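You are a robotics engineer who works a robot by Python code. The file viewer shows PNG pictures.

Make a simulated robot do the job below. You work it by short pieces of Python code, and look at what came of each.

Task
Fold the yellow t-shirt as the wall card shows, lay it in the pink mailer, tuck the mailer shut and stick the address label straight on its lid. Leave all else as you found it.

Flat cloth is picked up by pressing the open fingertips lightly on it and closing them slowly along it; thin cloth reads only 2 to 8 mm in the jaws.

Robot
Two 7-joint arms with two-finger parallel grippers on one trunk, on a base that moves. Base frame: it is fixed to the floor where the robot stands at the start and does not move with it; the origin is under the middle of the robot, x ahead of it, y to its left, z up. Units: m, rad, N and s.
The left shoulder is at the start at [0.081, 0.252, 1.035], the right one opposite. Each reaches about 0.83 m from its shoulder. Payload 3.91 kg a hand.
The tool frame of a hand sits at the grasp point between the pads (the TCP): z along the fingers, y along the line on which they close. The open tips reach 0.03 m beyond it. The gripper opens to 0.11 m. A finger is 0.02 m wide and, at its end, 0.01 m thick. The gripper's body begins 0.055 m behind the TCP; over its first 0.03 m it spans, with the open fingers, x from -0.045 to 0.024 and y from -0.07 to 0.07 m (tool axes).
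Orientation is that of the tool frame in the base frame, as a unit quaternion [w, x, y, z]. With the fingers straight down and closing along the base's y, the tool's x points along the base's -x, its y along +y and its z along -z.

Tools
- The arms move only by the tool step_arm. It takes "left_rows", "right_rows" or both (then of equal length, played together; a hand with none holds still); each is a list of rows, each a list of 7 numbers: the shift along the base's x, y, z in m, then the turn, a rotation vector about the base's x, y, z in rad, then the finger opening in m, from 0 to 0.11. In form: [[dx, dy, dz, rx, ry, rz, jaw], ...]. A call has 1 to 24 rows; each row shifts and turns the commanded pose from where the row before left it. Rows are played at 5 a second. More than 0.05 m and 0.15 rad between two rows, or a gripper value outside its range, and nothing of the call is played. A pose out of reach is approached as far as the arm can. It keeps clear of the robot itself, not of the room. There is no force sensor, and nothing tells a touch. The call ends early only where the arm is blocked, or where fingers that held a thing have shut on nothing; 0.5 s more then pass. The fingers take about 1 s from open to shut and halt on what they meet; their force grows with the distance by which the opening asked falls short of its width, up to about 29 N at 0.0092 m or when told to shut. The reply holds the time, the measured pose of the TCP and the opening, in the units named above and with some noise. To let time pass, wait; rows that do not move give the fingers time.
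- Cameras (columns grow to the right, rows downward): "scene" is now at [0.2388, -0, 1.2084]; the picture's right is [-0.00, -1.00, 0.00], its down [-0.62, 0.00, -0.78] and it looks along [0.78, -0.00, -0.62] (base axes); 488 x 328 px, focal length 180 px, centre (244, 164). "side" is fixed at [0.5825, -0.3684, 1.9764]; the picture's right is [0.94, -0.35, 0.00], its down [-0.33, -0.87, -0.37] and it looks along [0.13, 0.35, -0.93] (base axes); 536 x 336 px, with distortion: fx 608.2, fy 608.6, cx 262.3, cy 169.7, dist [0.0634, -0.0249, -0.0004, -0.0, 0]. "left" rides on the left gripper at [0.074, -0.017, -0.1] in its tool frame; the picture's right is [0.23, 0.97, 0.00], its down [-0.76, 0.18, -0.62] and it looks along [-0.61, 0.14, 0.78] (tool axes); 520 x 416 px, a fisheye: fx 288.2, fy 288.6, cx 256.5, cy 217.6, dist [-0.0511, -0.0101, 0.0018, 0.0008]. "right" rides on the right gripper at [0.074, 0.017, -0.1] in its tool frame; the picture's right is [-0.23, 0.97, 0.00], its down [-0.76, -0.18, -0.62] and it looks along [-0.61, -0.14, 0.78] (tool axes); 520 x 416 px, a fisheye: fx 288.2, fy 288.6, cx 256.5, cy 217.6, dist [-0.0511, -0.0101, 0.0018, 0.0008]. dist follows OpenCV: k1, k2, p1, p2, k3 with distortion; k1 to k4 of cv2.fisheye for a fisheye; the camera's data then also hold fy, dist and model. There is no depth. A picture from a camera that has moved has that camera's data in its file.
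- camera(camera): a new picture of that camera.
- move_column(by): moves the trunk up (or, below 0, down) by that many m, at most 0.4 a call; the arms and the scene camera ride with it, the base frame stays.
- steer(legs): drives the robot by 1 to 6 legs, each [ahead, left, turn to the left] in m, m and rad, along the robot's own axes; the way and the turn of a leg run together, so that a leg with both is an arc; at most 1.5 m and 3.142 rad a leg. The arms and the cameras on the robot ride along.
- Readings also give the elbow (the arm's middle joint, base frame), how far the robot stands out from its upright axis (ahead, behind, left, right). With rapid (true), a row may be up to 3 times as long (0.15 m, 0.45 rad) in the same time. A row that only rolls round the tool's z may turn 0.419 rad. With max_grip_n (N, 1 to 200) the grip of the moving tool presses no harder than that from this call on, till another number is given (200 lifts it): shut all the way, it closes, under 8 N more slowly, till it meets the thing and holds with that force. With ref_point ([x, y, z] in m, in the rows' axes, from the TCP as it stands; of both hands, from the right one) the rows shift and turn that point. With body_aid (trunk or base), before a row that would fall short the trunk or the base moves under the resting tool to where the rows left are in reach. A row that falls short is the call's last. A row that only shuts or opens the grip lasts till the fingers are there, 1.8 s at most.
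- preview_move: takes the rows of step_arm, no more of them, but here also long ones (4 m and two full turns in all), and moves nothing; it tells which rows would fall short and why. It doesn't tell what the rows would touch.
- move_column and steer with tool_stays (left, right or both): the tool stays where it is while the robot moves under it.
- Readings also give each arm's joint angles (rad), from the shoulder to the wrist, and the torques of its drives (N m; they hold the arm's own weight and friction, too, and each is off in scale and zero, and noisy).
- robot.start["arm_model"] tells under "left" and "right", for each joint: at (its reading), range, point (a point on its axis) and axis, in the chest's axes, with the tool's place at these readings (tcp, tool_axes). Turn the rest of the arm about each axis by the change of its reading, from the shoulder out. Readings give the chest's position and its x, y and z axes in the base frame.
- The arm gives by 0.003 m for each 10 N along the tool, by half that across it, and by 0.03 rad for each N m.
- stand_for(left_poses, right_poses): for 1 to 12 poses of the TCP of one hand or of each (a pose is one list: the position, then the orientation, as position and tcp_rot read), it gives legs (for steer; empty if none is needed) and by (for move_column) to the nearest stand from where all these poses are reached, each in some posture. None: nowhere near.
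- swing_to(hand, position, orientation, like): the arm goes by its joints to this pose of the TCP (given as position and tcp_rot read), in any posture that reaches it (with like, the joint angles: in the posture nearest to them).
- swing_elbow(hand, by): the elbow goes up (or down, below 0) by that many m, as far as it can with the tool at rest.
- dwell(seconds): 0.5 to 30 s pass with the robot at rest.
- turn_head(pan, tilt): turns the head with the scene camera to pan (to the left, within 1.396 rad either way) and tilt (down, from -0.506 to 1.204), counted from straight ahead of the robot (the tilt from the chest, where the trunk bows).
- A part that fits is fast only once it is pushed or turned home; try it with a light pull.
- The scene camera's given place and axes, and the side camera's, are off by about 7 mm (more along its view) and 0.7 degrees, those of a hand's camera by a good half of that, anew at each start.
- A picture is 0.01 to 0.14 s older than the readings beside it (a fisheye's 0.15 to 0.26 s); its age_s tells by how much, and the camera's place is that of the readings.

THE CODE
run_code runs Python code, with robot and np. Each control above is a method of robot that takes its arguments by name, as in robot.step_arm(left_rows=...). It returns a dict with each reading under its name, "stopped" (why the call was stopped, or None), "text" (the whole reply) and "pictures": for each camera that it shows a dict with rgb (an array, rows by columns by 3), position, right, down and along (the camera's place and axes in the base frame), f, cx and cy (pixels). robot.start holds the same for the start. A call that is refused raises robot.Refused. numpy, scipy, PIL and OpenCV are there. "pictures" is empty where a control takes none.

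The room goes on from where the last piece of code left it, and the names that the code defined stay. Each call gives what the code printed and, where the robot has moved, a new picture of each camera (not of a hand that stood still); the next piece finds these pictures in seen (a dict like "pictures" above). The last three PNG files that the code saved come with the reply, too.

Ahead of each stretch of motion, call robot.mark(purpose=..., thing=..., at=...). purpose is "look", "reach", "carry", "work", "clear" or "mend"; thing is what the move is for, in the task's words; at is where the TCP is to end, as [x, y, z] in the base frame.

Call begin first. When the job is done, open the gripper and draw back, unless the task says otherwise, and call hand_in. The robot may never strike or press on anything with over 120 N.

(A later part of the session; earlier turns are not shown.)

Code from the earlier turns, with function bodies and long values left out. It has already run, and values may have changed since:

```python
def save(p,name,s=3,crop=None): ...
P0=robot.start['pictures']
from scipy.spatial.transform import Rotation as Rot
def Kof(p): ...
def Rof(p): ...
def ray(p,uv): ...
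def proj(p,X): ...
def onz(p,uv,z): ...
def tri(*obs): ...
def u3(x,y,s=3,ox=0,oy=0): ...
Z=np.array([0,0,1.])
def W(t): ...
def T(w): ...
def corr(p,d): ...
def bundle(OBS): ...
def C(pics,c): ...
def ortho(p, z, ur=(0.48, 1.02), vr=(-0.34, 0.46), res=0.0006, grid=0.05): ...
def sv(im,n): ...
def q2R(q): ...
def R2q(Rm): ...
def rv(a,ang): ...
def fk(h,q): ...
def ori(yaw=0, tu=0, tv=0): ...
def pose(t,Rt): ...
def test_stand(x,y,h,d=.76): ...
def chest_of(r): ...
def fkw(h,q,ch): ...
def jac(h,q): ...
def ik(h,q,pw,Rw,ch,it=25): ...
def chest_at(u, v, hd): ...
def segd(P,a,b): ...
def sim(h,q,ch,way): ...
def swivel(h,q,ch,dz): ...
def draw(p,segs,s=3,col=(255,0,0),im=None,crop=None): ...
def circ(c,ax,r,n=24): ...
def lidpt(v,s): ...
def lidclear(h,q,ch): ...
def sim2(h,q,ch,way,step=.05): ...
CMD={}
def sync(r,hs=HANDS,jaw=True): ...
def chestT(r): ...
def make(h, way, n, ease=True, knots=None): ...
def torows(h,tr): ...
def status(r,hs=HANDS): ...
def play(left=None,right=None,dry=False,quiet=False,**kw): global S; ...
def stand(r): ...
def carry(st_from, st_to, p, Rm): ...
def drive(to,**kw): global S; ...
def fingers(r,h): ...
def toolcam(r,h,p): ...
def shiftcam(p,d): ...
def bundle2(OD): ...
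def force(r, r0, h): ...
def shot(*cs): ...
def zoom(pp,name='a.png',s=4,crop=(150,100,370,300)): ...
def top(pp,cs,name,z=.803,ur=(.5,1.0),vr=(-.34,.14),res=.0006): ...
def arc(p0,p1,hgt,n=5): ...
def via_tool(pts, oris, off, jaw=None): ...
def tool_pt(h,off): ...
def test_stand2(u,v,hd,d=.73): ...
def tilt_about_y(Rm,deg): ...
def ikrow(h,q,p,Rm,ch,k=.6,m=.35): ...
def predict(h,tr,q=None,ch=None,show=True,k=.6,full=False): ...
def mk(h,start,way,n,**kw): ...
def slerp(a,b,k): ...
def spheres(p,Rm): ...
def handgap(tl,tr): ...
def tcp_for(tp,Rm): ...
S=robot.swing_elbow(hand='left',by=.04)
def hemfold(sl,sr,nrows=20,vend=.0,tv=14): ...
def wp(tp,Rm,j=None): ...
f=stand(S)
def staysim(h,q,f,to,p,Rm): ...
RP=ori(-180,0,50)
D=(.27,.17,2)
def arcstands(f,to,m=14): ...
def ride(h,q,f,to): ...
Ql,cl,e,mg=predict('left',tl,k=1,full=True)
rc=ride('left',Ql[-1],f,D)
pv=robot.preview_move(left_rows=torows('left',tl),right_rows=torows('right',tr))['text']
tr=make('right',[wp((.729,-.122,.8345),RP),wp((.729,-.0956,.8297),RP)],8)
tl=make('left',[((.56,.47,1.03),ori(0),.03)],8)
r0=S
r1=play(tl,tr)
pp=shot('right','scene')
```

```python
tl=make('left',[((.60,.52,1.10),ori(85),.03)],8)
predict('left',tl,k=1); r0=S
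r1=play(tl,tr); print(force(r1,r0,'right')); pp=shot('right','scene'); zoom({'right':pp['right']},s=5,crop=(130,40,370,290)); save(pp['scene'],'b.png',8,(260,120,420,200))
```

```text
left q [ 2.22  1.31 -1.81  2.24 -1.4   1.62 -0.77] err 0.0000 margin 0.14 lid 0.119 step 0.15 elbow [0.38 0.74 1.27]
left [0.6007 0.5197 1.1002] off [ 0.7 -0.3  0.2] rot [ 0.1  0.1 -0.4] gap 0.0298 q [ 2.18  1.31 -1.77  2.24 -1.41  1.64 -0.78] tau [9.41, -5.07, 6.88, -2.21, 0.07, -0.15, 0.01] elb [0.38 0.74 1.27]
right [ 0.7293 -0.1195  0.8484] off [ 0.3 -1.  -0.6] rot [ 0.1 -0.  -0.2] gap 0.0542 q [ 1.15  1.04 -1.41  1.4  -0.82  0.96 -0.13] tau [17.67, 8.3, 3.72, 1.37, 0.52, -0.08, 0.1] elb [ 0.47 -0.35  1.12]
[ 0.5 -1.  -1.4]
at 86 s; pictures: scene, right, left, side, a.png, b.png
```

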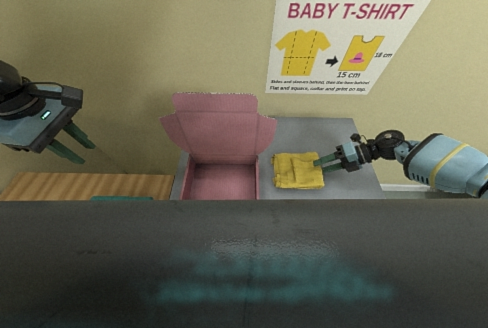

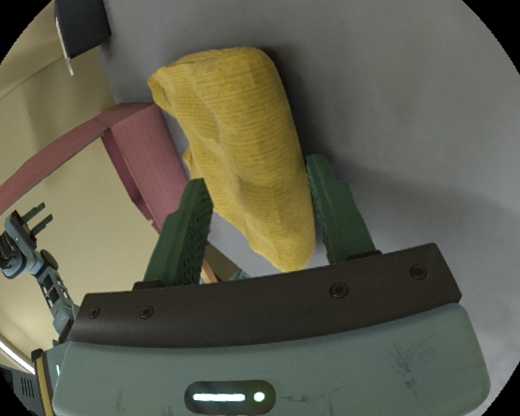

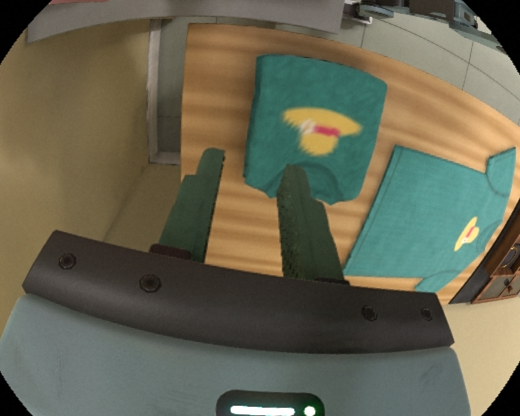

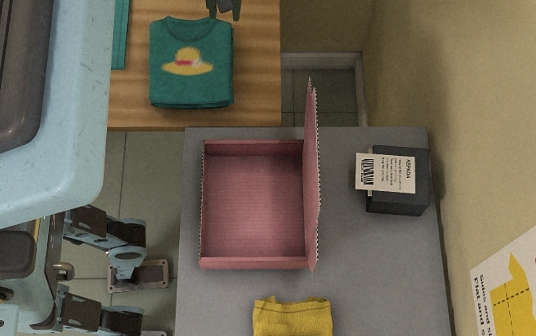

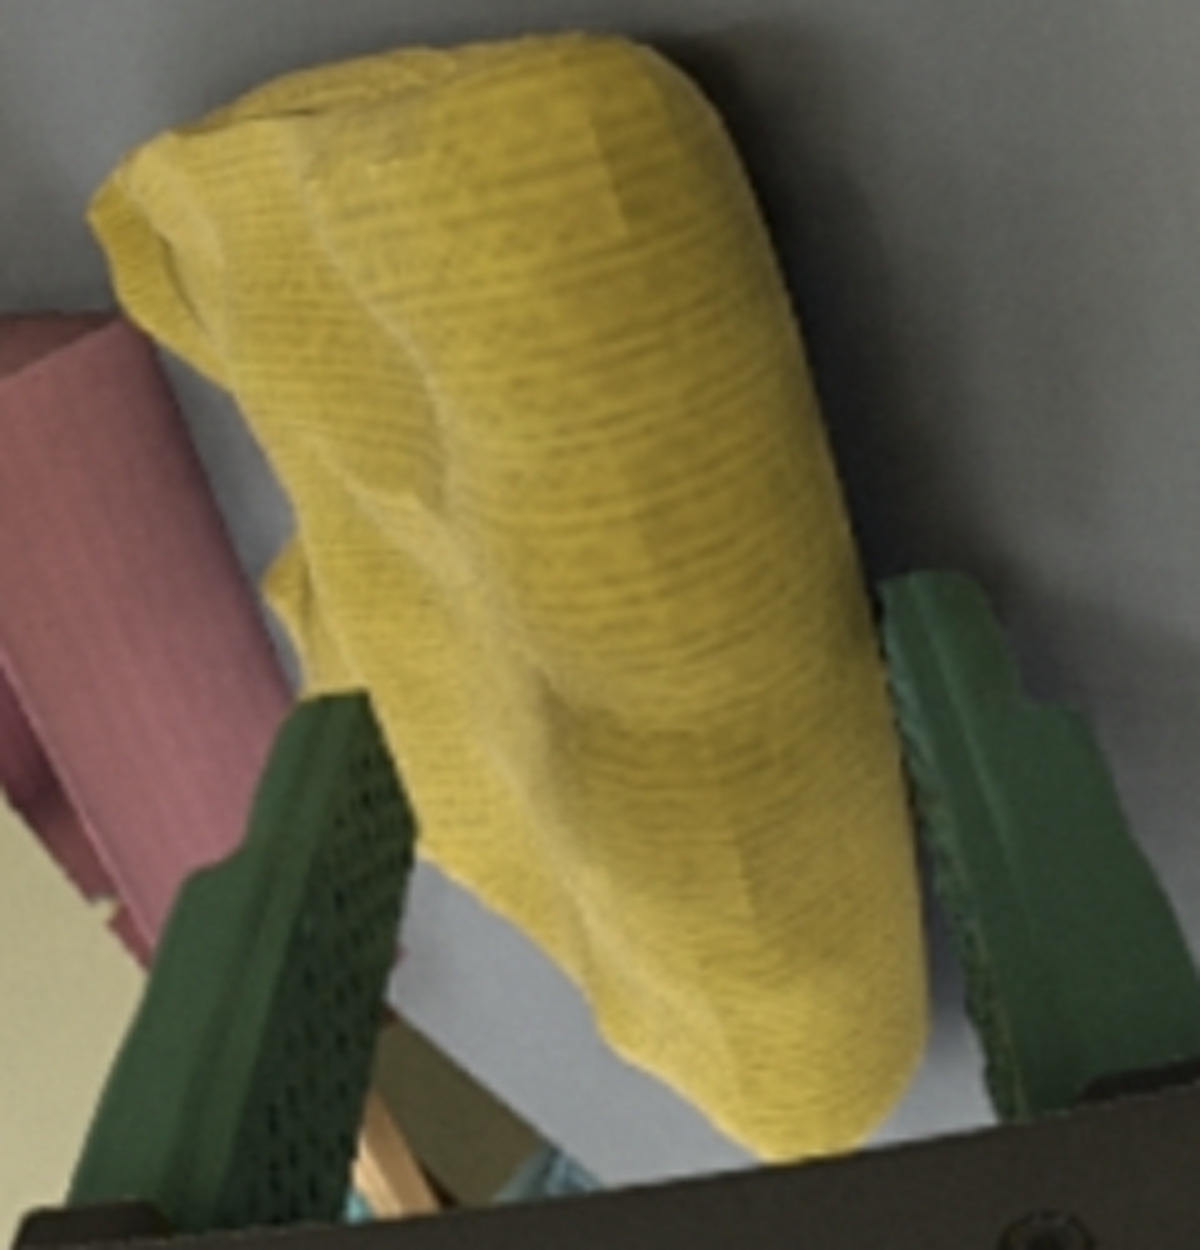

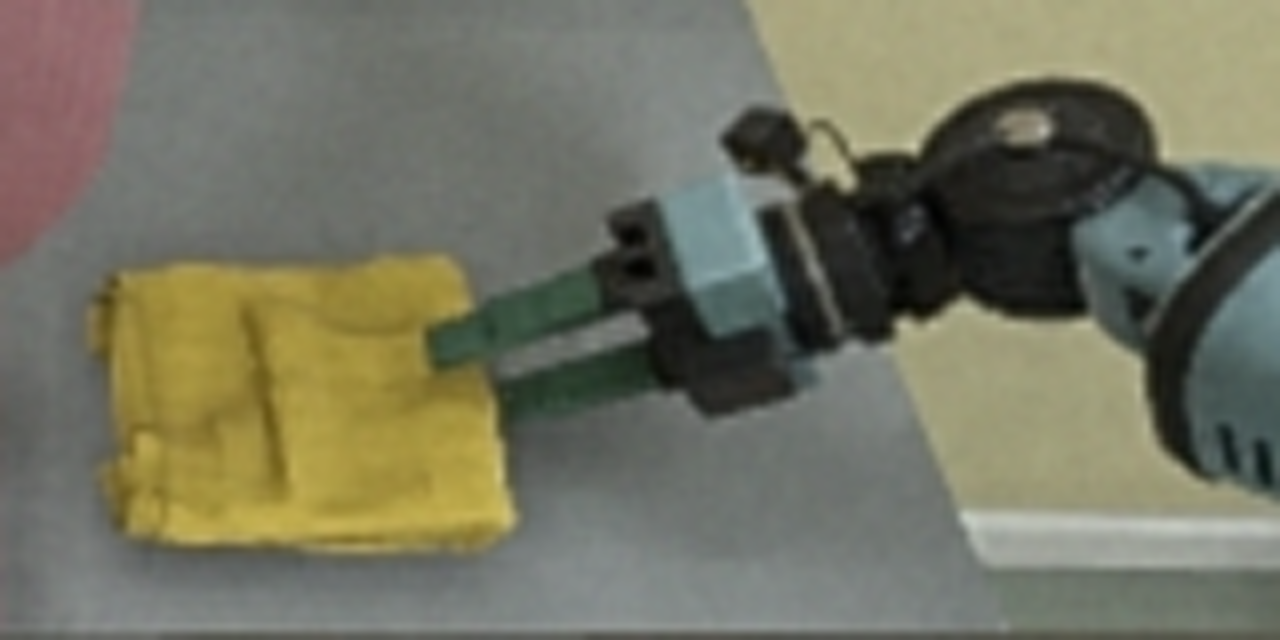

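```python
yax=np.array([0,np.cos(np.radians(50)),np.sin(np.radians(50))])
def low(v,z,g,gg=None): return wp(np.array([.729,v,z])+yax*g/2,RP,g if gg is None else gg)
tr=make('right',[low(-.102,.8078,.042),low(-.096,.808,.018),low(-.096,.809,.008,0.)],9,ease=False,knots=[2/9,6/9,1]); tr.append(tr[-1])
r2=play(None,tr); print(force(r2,r1,'right')); pp=shot('right','scene','side'); zoom({'right':pp['right']},s=5,crop=(130,40,370,290)); save(pp['scene'],'b.png',8,(260,120,420,200))
```

```text
right [ 0.729  -0.1171  0.8308] off [-0.  -0.7 -0.5] rot [ 0.1 -0.1 -0.1] gap 0.0083 q [ 1.12  1.01 -1.4   1.35 -0.82  0.95 -0.17] tau [16.92, 7.76, 3.51, 0.97, 0.47, 0.07, 0.05] elb [ 0.47 -0.34  1.11]
[-0.7 -0.6  2. ]
at 90 s; pictures: scene, right, side, a.png, b.png
```

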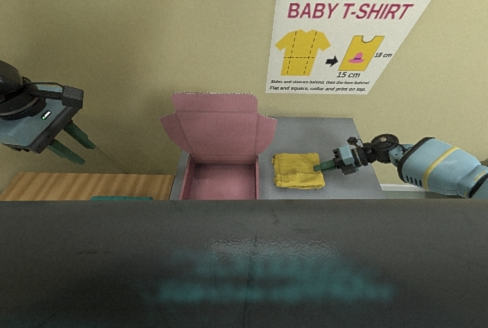

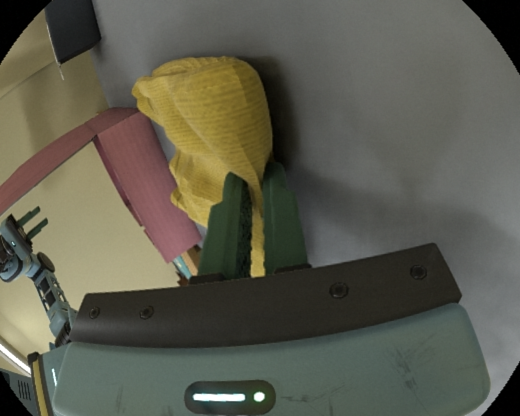

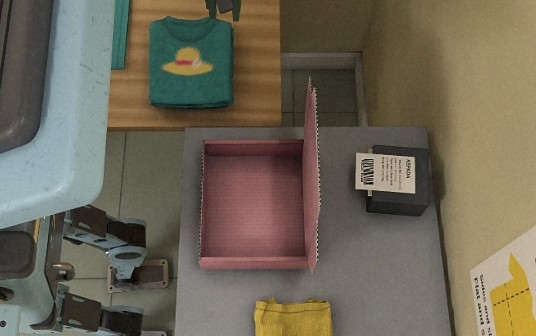

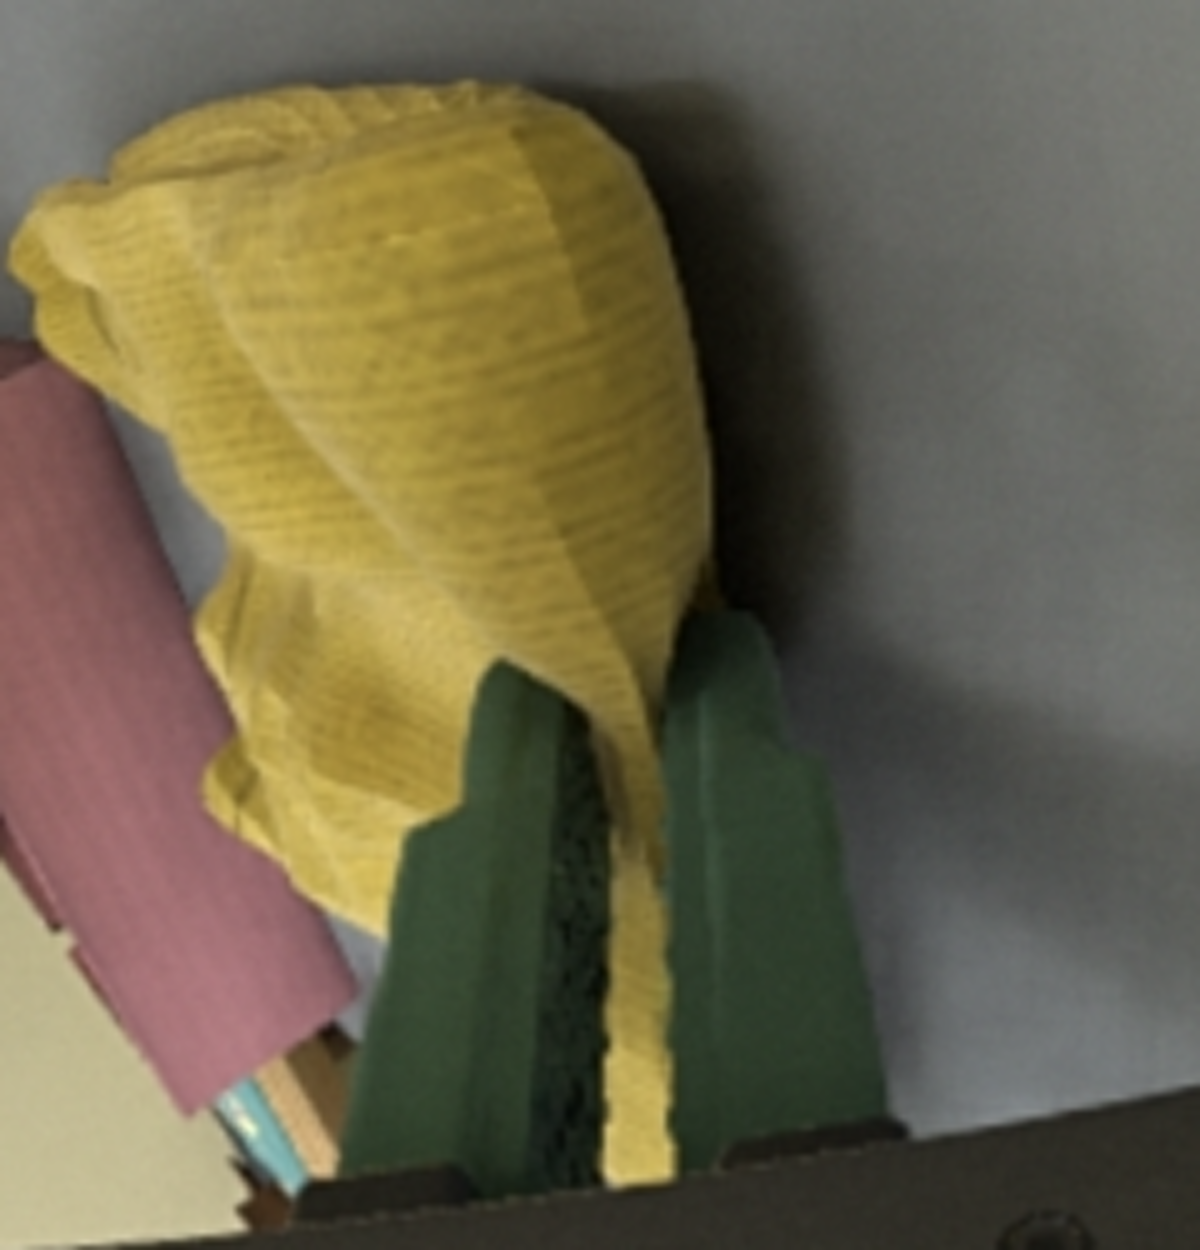

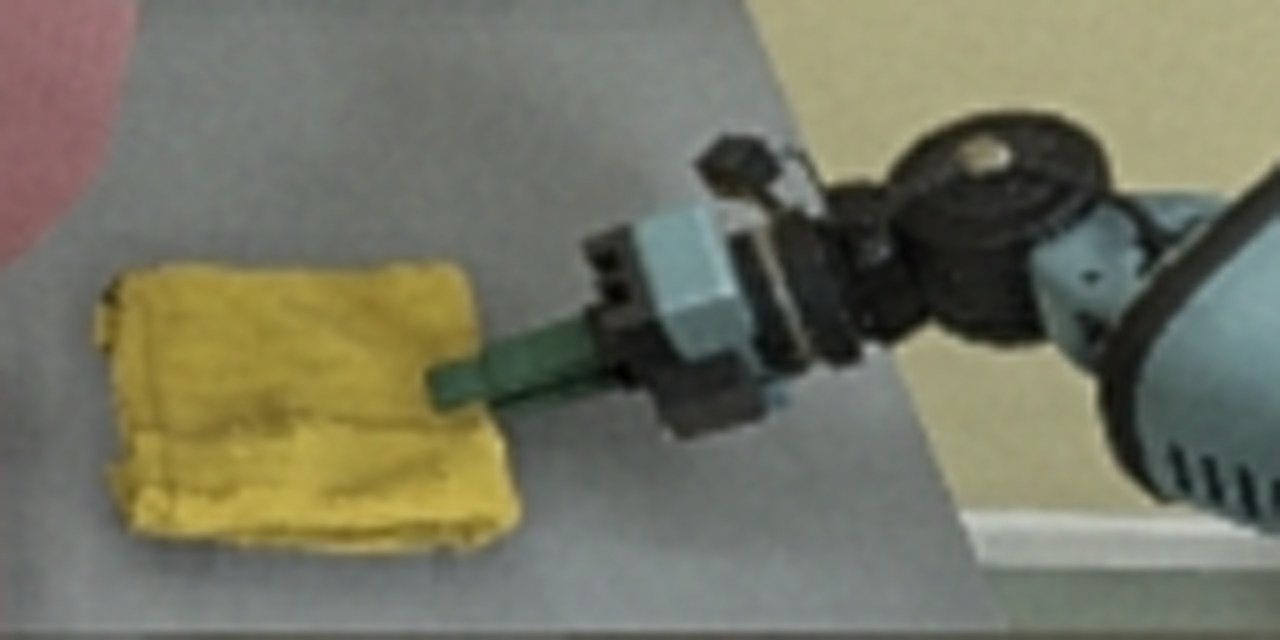

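```python
robot.mark(purpose='carry',thing='folded yellow t-shirt',at=list(W([.655,.17,.865])))
tr=make('right',[wp((.728,-.082,.875),ori(-180,0,40)),wp((.72,-.062,.96),ori(-180,0,16)),wp((.695,-.05,1.035),ori(-168,0,2)),wp((.66,-.02,1.065),ori(-115,0,0))],22,knots=[.2,.43,.66,1])
predict('right',tr,k=1); print(np.linalg.norm(np.array(torows('right',tr))[:,3:6],axis=1).max())
play(None,tr); pp=shot('right','scene','side'); save(pp['scene'],'b.png',5,(220,60,460,200)); save(pp['right'],'a.png',2)
```

```text
right q [ 1.93  0.86 -1.53  2.13 -1.44  1.64  0.18] err 0.0001 margin 0.37 lid 0.100 step 0.19 elbow [ 0.55 -0.31  1.26]
0.16375368413985575
Traceback (most recent call last):
  File "code63", line 5, in <module>
    play(None,tr); pp=shot('right','scene','side'); save(pp['scene'],'b.png',5,(220,60,460,200)); save(pp['right'],'a.png',2)
    ~~~~^^^^^^^^^
  File "code15", line 49, in play
    assert m<=.05 and w<=.15,(k,m,w)
           ^^^^^^^^^^^^^^^^^
AssertionError: ('right_rows', np.float64(0.02917170845811131), np.float64(0.16375368413985575))
at 90 s; pictures: none, as the robot has not moved
```

```python
def auto(wl=None,wr=None,knots=None,v=.035,w=.13,j=.02,ramp=2.0,start=None):
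    ws={h:x for h,x in(('left',wl),('right',wr)) if x is not None}; M=400; dense={}
    for h,x in ws.items():
        st=CMD[h] if start is None else start[h]
        dense[h]=[list(st)]+mk(h,st,x,M,ease=False,knots=knots)
    c=np.zeros(M)
    for d in dense.values():
        P=np.array([a[0] for a in d]); Rs=Rot.from_matrix(np.array([a[1] for a in d])); J=np.array([a[2] for a in d])
        c=np.maximum(c,np.maximum(np.maximum(np.linalg.norm(np.diff(P,axis=0),axis=1)/v,(Rs[1:]*Rs[:-1].inv()).magnitude()/w),np.abs(np.diff(J))/j))
    cum=np.r_[0,np.cumsum(c+1e-9)]; N=max(2,int(np.ceil(cum[-1]+ramp*.9)))
    tt=np.arange(N)+.5; sp=np.minimum(1,np.minimum(tt,N-tt)/max(ramp,1e-6)*.75+.25); s=np.cumsum(sp)/sp.sum()*cum[-1]
    x=np.interp(s,cum,np.arange(M+1)); out={}
    for h,d in dense.items():
        tr=[]
        for xi in x:
            i=min(int(xi),M-1); a=xi-i; tr.append([d[i][0]*(1-a)+d[i+1][0]*a,slerp(d[i][1],d[i+1][1],a),d[i][2]*(1-a)+d[i+1][2]*a])
        out[h]=tr
    return out.get('left'),out.get('right')
_,tr=auto(None,[wp((.728,-.082,.875),ori(-180,0,40)),wp((.72,-.062,.96),ori(-180,0,16)),wp((.695,-.05,1.035),ori(-168,0,2)),wp((.66,-.02,1.065),ori(-115,0,0))],v=.022,w=.12)
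print(len(tr)); predict('right',tr,k=1)
play(None,tr); pp=shot('right','scene','side'); save(pp['scene'],'b.png',5,(220,60,460,200)); save(pp['right'],'a.png',2)
```

```text
21
right q [ 1.93  0.86 -1.53  2.13 -1.44  1.64  0.18] err 0.0000 margin 0.37 lid 0.099 step 0.16 elbow [ 0.55 -0.31  1.26]
right [ 0.6605 -0.0211  1.094 ] off [ 0.5 -1.1 -1. ] rot [ 0.3 -0.  -0.1] gap 0.0055 q [ 1.91  0.86 -1.51  2.13 -1.45  1.64  0.17] tau [18.61, 1.99, 4.16, -0.62, -0.11, -0.15, 0.08] elb [ 0.55 -0.31  1.26]
at 97 s; pictures: scene, right, side, b.png, a.png
```

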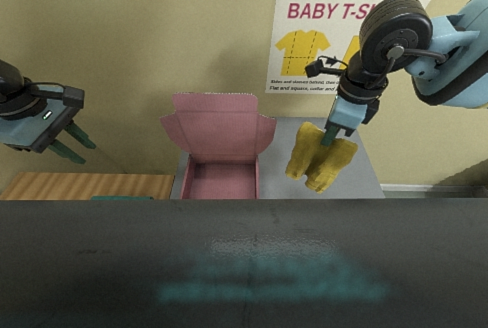

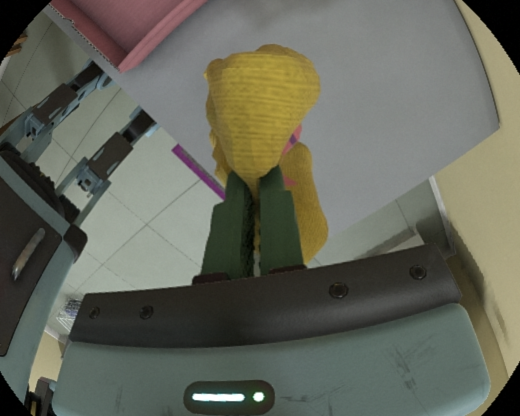

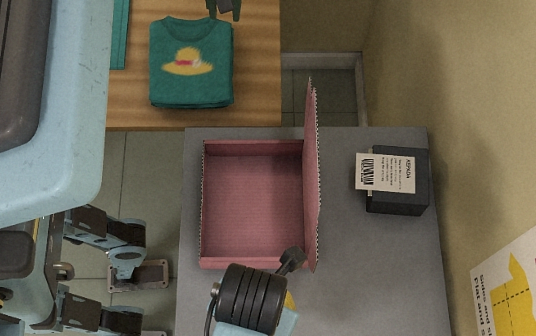

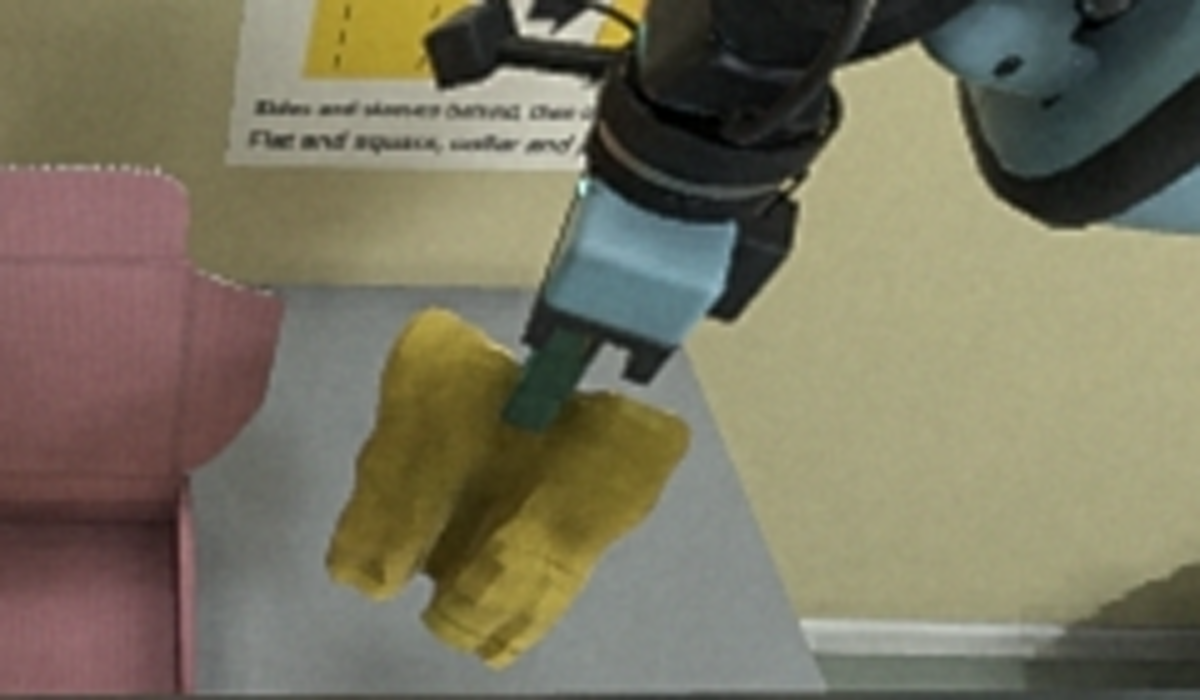

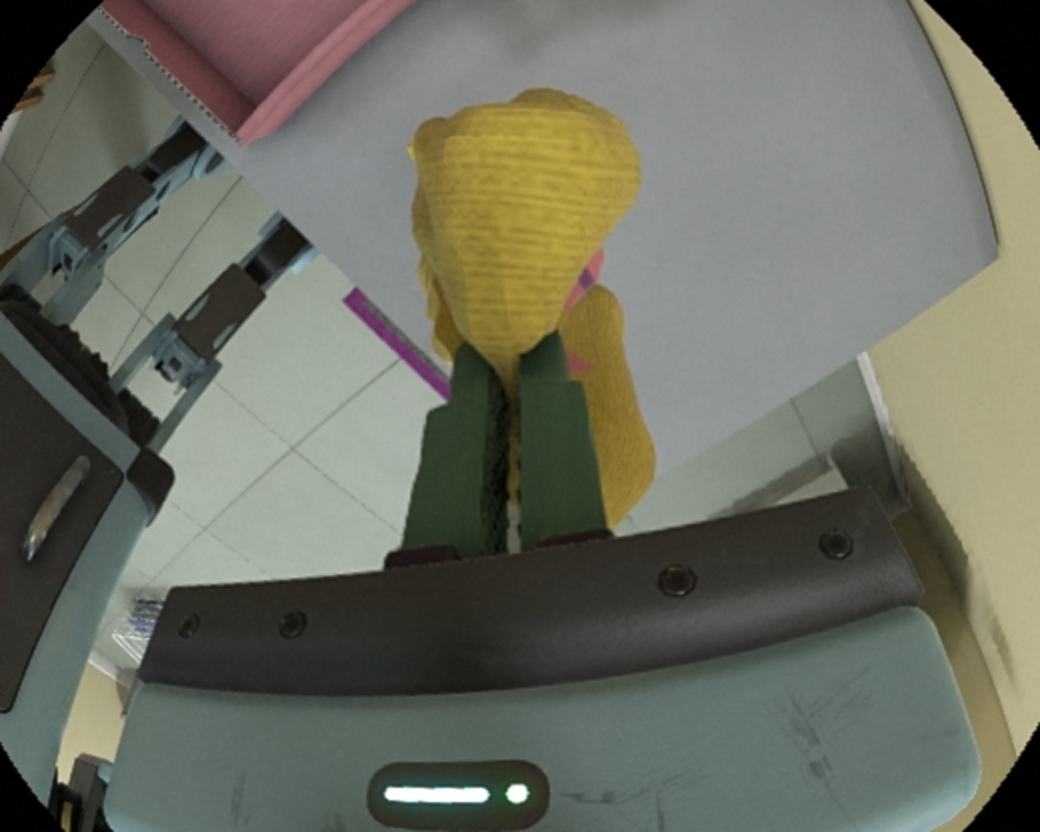

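```python
_,tr=auto(None,[wp((.64,.08,1.075),ori(-55,0,0)),wp((.648,.20,1.07),ori(-8,0,4)),wp((.652,.275,1.035),ori(0,0,18))],v=.022,w=.125)
print(len(tr)); predict('right',tr,k=1)
play(None,tr); pp=shot('right','scene','side','left'); save(pp['scene'],'b.png',6,(120,60,320,200)); save(pp['side'],'c.png',5,(150,100,350,300)); save(pp['right'],'a.png',2)
```

```text
21
right q [ 1.74  0.17 -1.45  1.77 -1.64  1.37 -1.52] err 0.0002 margin 0.35 lid 0.075 step 0.11 elbow [ 0.64 -0.1   1.21]
right [0.6524 0.2654 1.0627] off [ 0.4 -0.3 -0.8] rot [ 0.  -0.   0.2] gap 0.005 q [ 1.74  0.17 -1.45  1.77 -1.64  1.37 -1.52] tau [22.36, 2.75, 4.75, 0.24, -0.18, -0.52, 0.03] elb [ 0.64 -0.1   1.21]
at 106 s; pictures: scene, right, side, b.png, c.png, a.png
```

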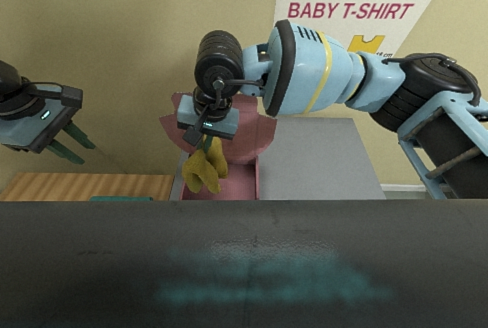

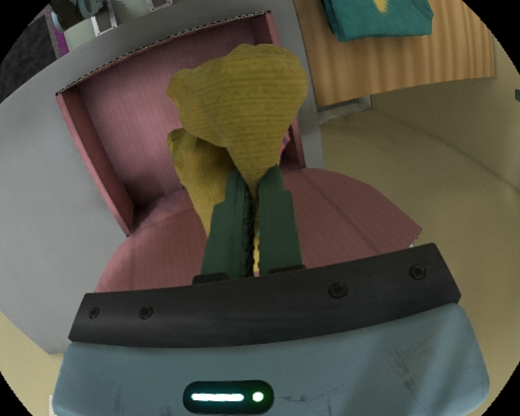

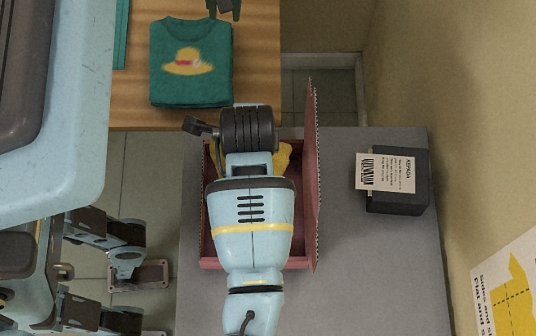

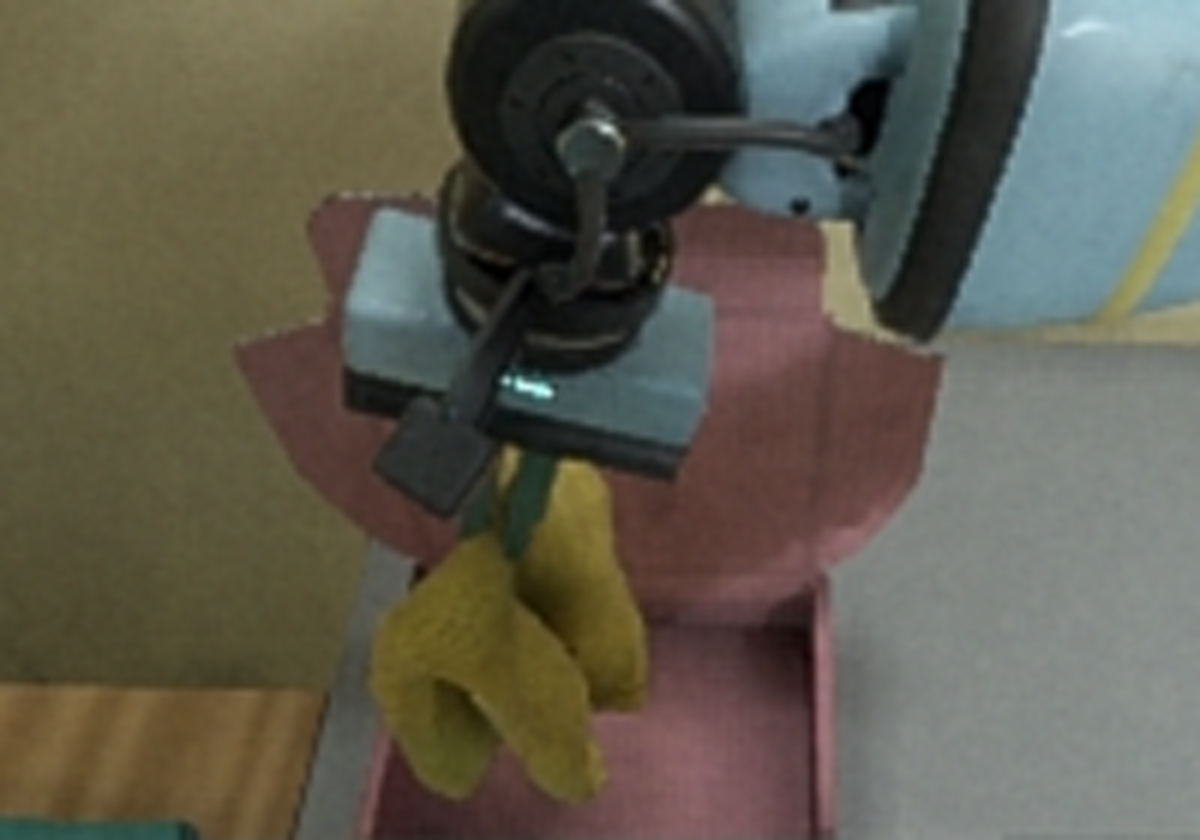

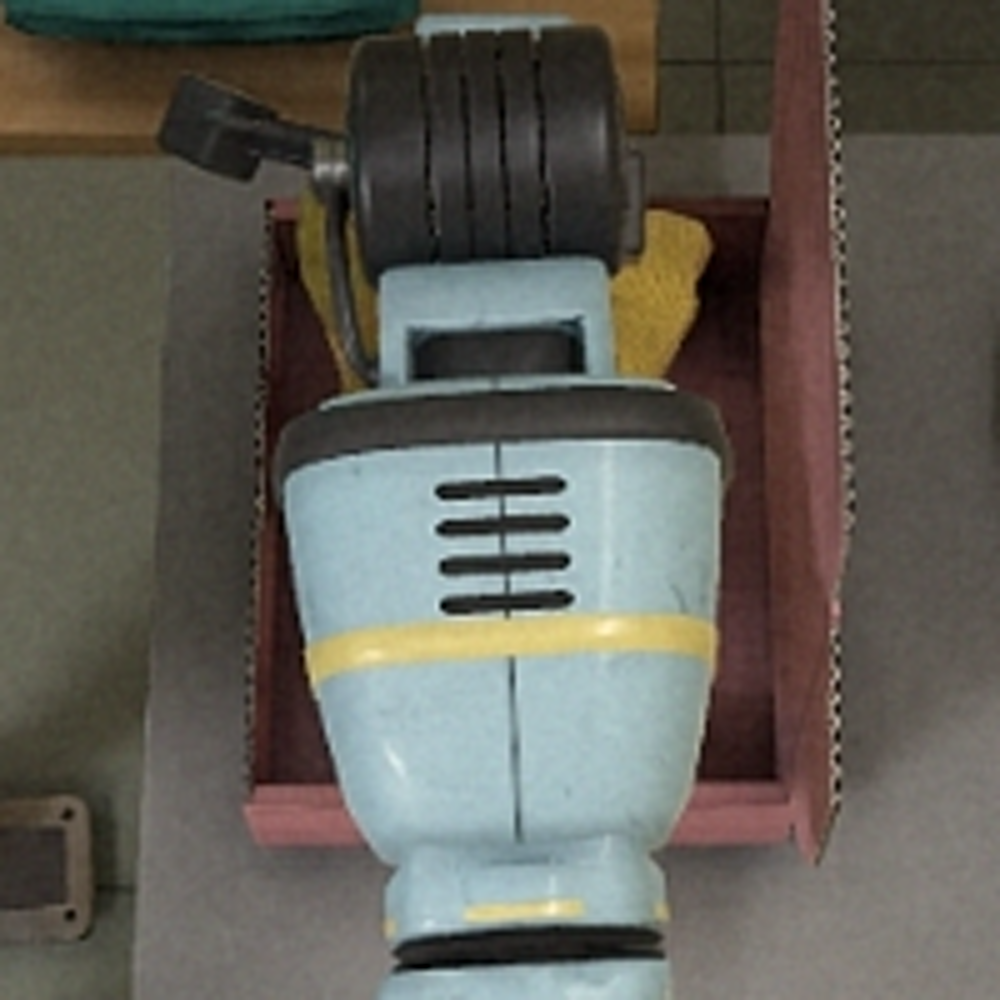

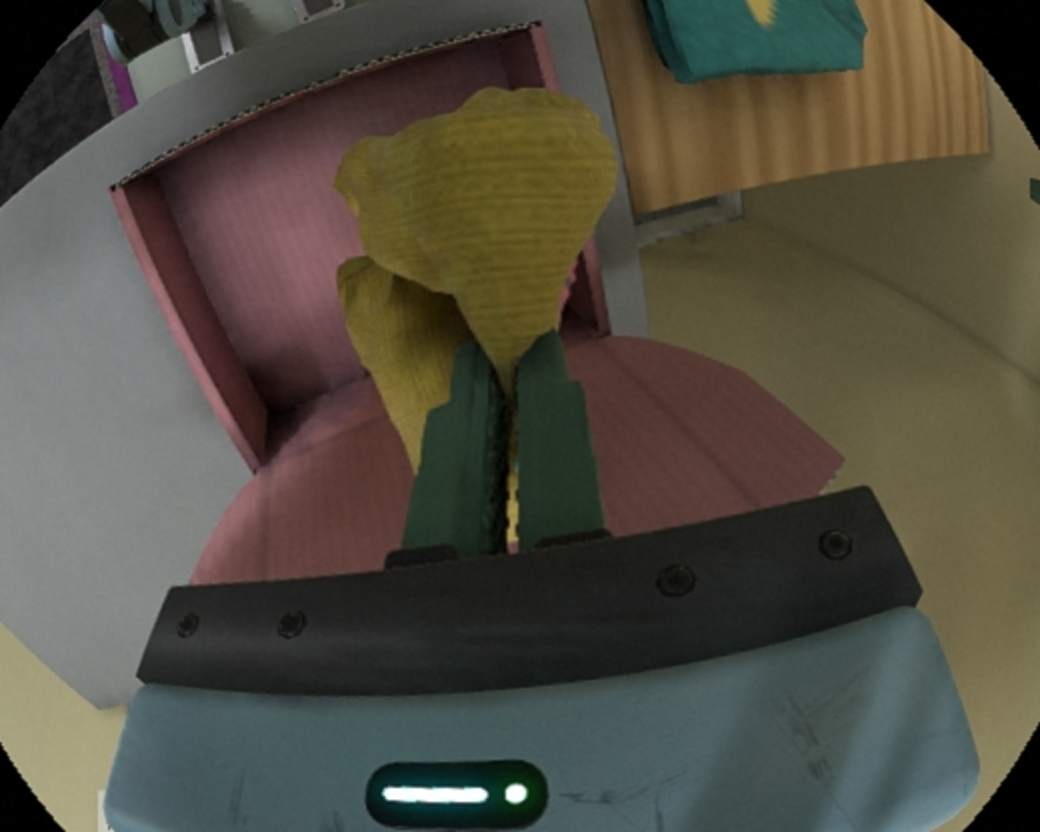

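```python
uu=.652
way=[wp((uu,.34,1.055),ori(0,0,20)),wp((uu,.40,1.04),ori(0,0,22)),wp((uu,.395,.995),ori(0,0,27)),wp((uu,.33,.972),ori(0,0,33)),wp((uu,.27,.94),ori(0,0,39)),wp((uu,.235,.895),ori(0,0,40)),wp((uu,.215,.862),ori(0,0,38))]
_,tr=auto(None,way,v=.019); print(len(tr)); predict('right',tr,k=1)
print(handgap([CMD['left']]*len(tr),tr).min())
print(robot.preview_move(right_rows=torows('right',tr)[:24])['text'])
```

```text
24
right q [ 1.35  0.53 -1.61  1.87 -1.92  0.78 -1.78] err 0.0001 margin 0.24 lid 0.055 step 0.07 elbow [ 0.58 -0.22  1.09]
0.028
every row is in reach
at 106 s; pictures: scene, side
```

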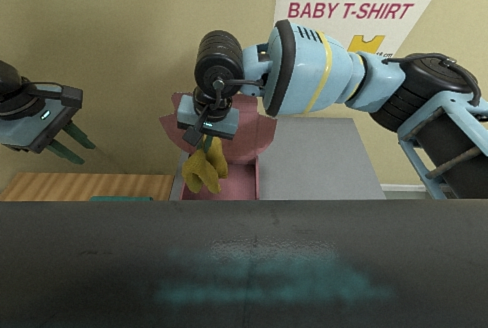

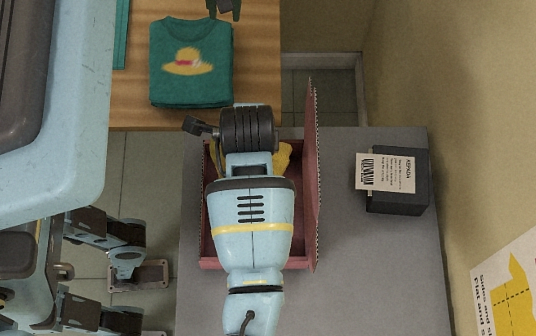

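```python
_,tr=auto(None,way[:4],v=.02)
play(None,tr); pp=shot('right','scene','side','left'); save(pp['scene'],'b.png',6,(120,60,320,200)); save(pp['side'],'c.png',5,(150,80,350,280)); save(pp['right'],'a.png',2)
```

```text
right [0.6532 0.3123 0.9966] off [ 1.2 -1.3 -0.6] rot [-0.1  0.2  0.1] gap 0.005 q [ 1.56  0.17 -1.51  1.73 -1.83  1.05 -1.56] tau [21.71, 1.41, 4.69, 1.39, 0.0, -0.7, 0.06] elb [ 0.63 -0.1   1.15]
at 110 s; pictures: scene, right, side, b.png, c.png, a.png
```

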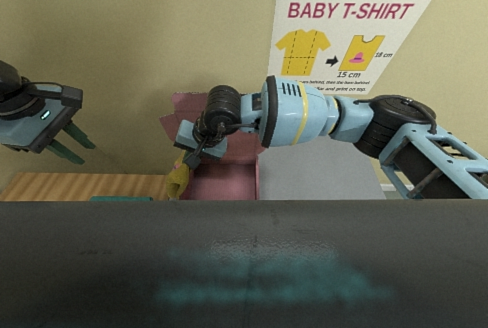

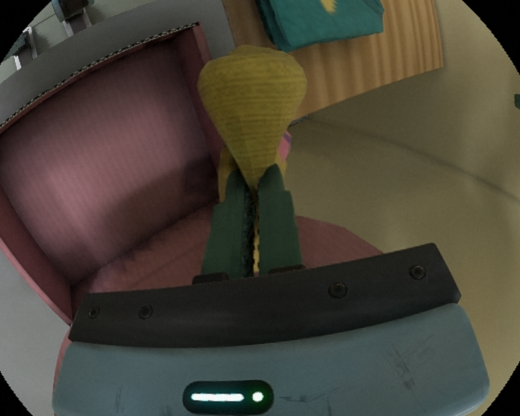

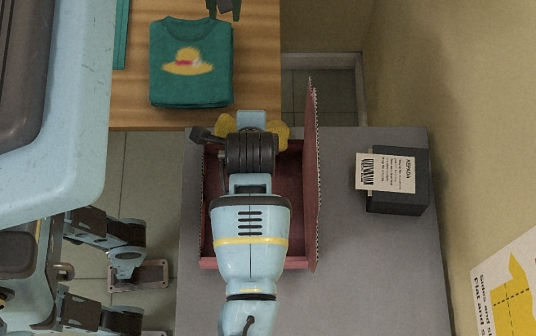

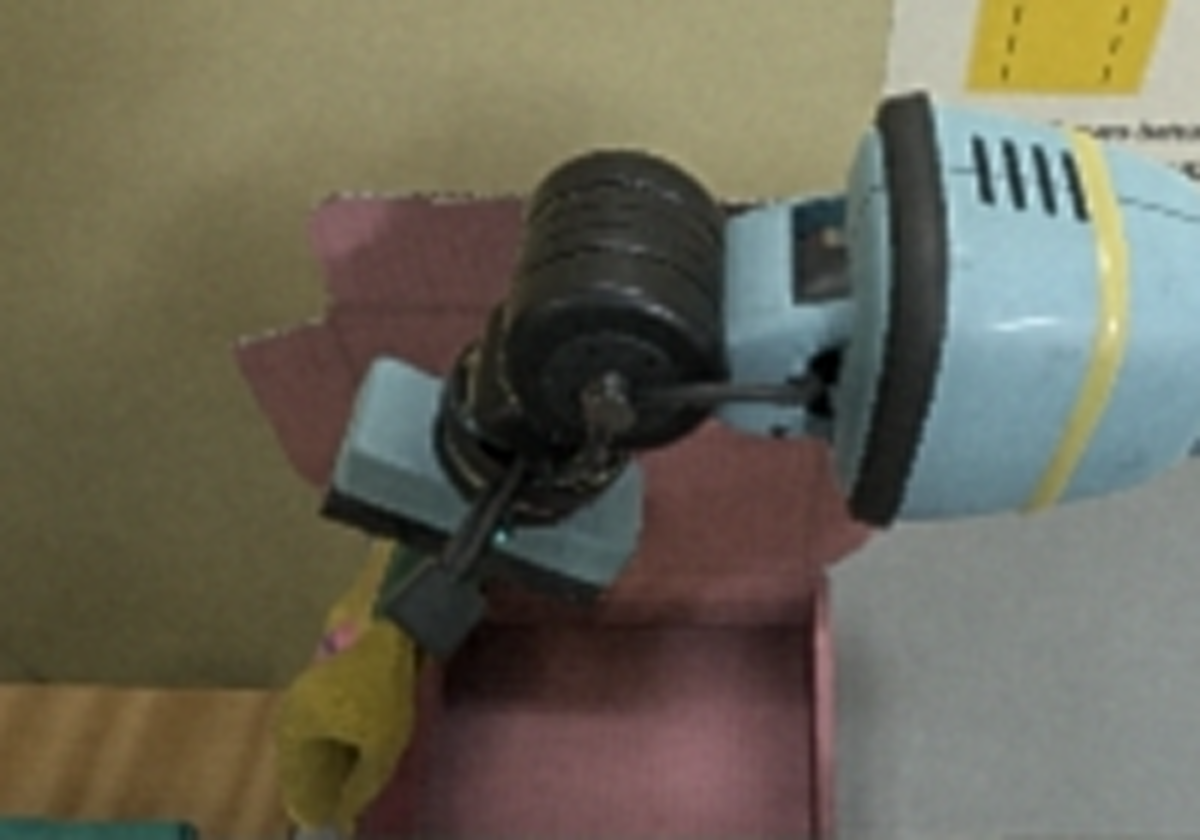

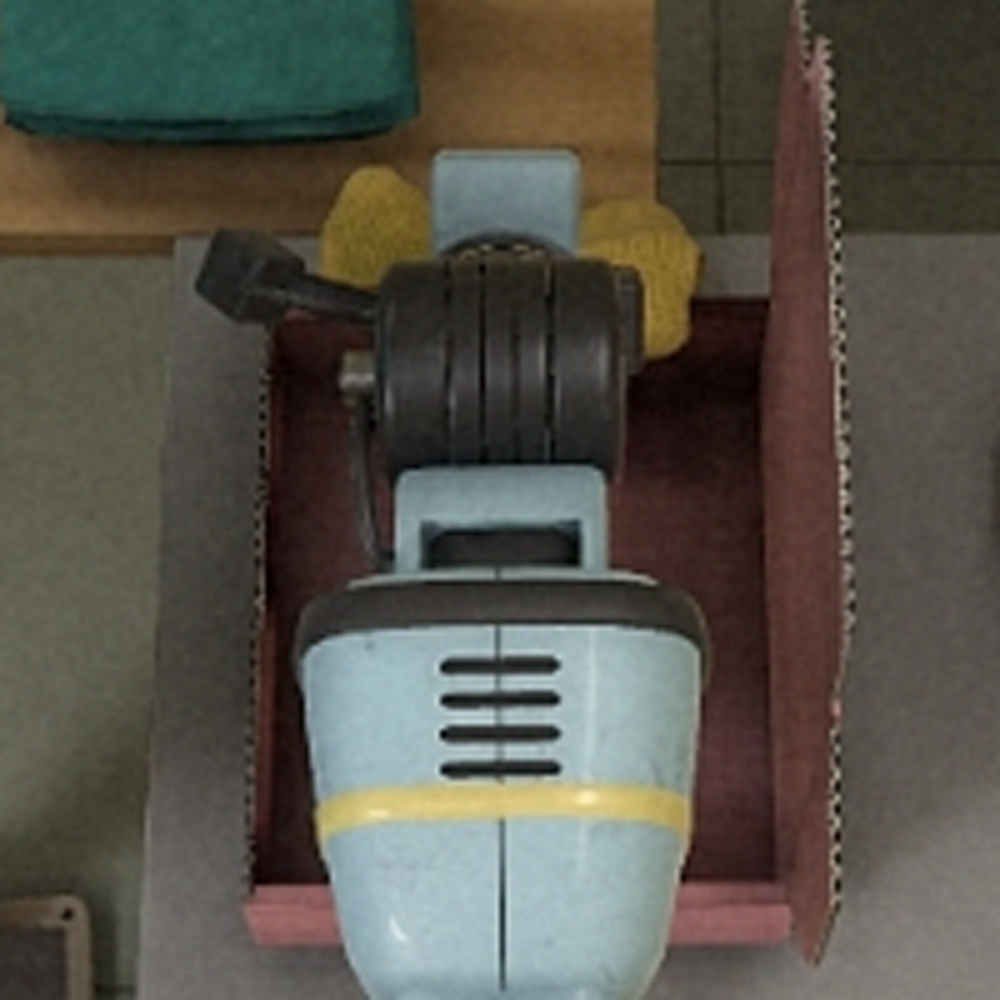

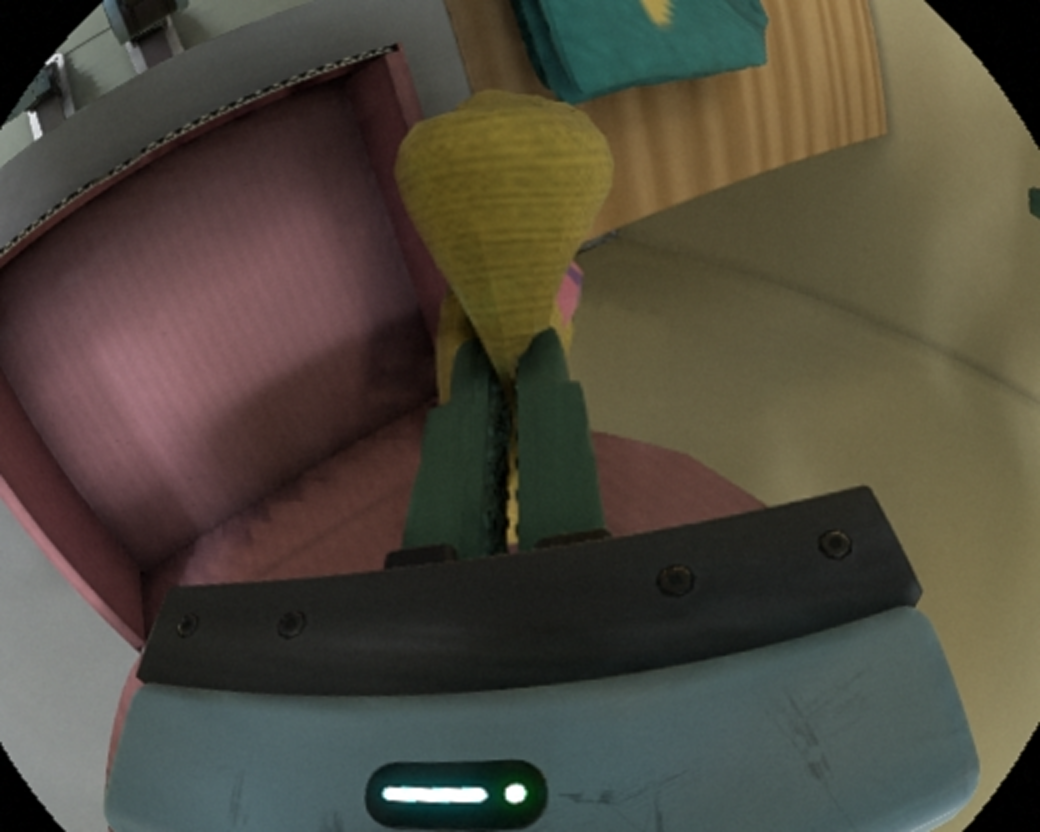

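```python
_,tr=auto(None,way[4:]+[wp((uu,.198,.846),ori(0,0,36))],v=.016)
play(None,tr); pp=shot('right','scene','side','left'); save(pp['scene'],'b.png',6,(120,80,320,220)); save(pp['side'],'c.png',5,(150,100,350,300)); save(pp['right'],'a.png',2)
```

```text
right [0.6528 0.179  0.8697] off [ 0.8 -1.4 -0.6] rot [-0.3  0.1  0.1] gap 0.005 q [ 1.32  0.55 -1.62  1.85 -1.92  0.79 -1.82] tau [20.52, 2.41, 3.77, 2.44, 0.08, -0.58, 0.12] elb [ 0.57 -0.22  1.09]
at 113 s; pictures: scene, right, side, b.png, c.png, a.png
```

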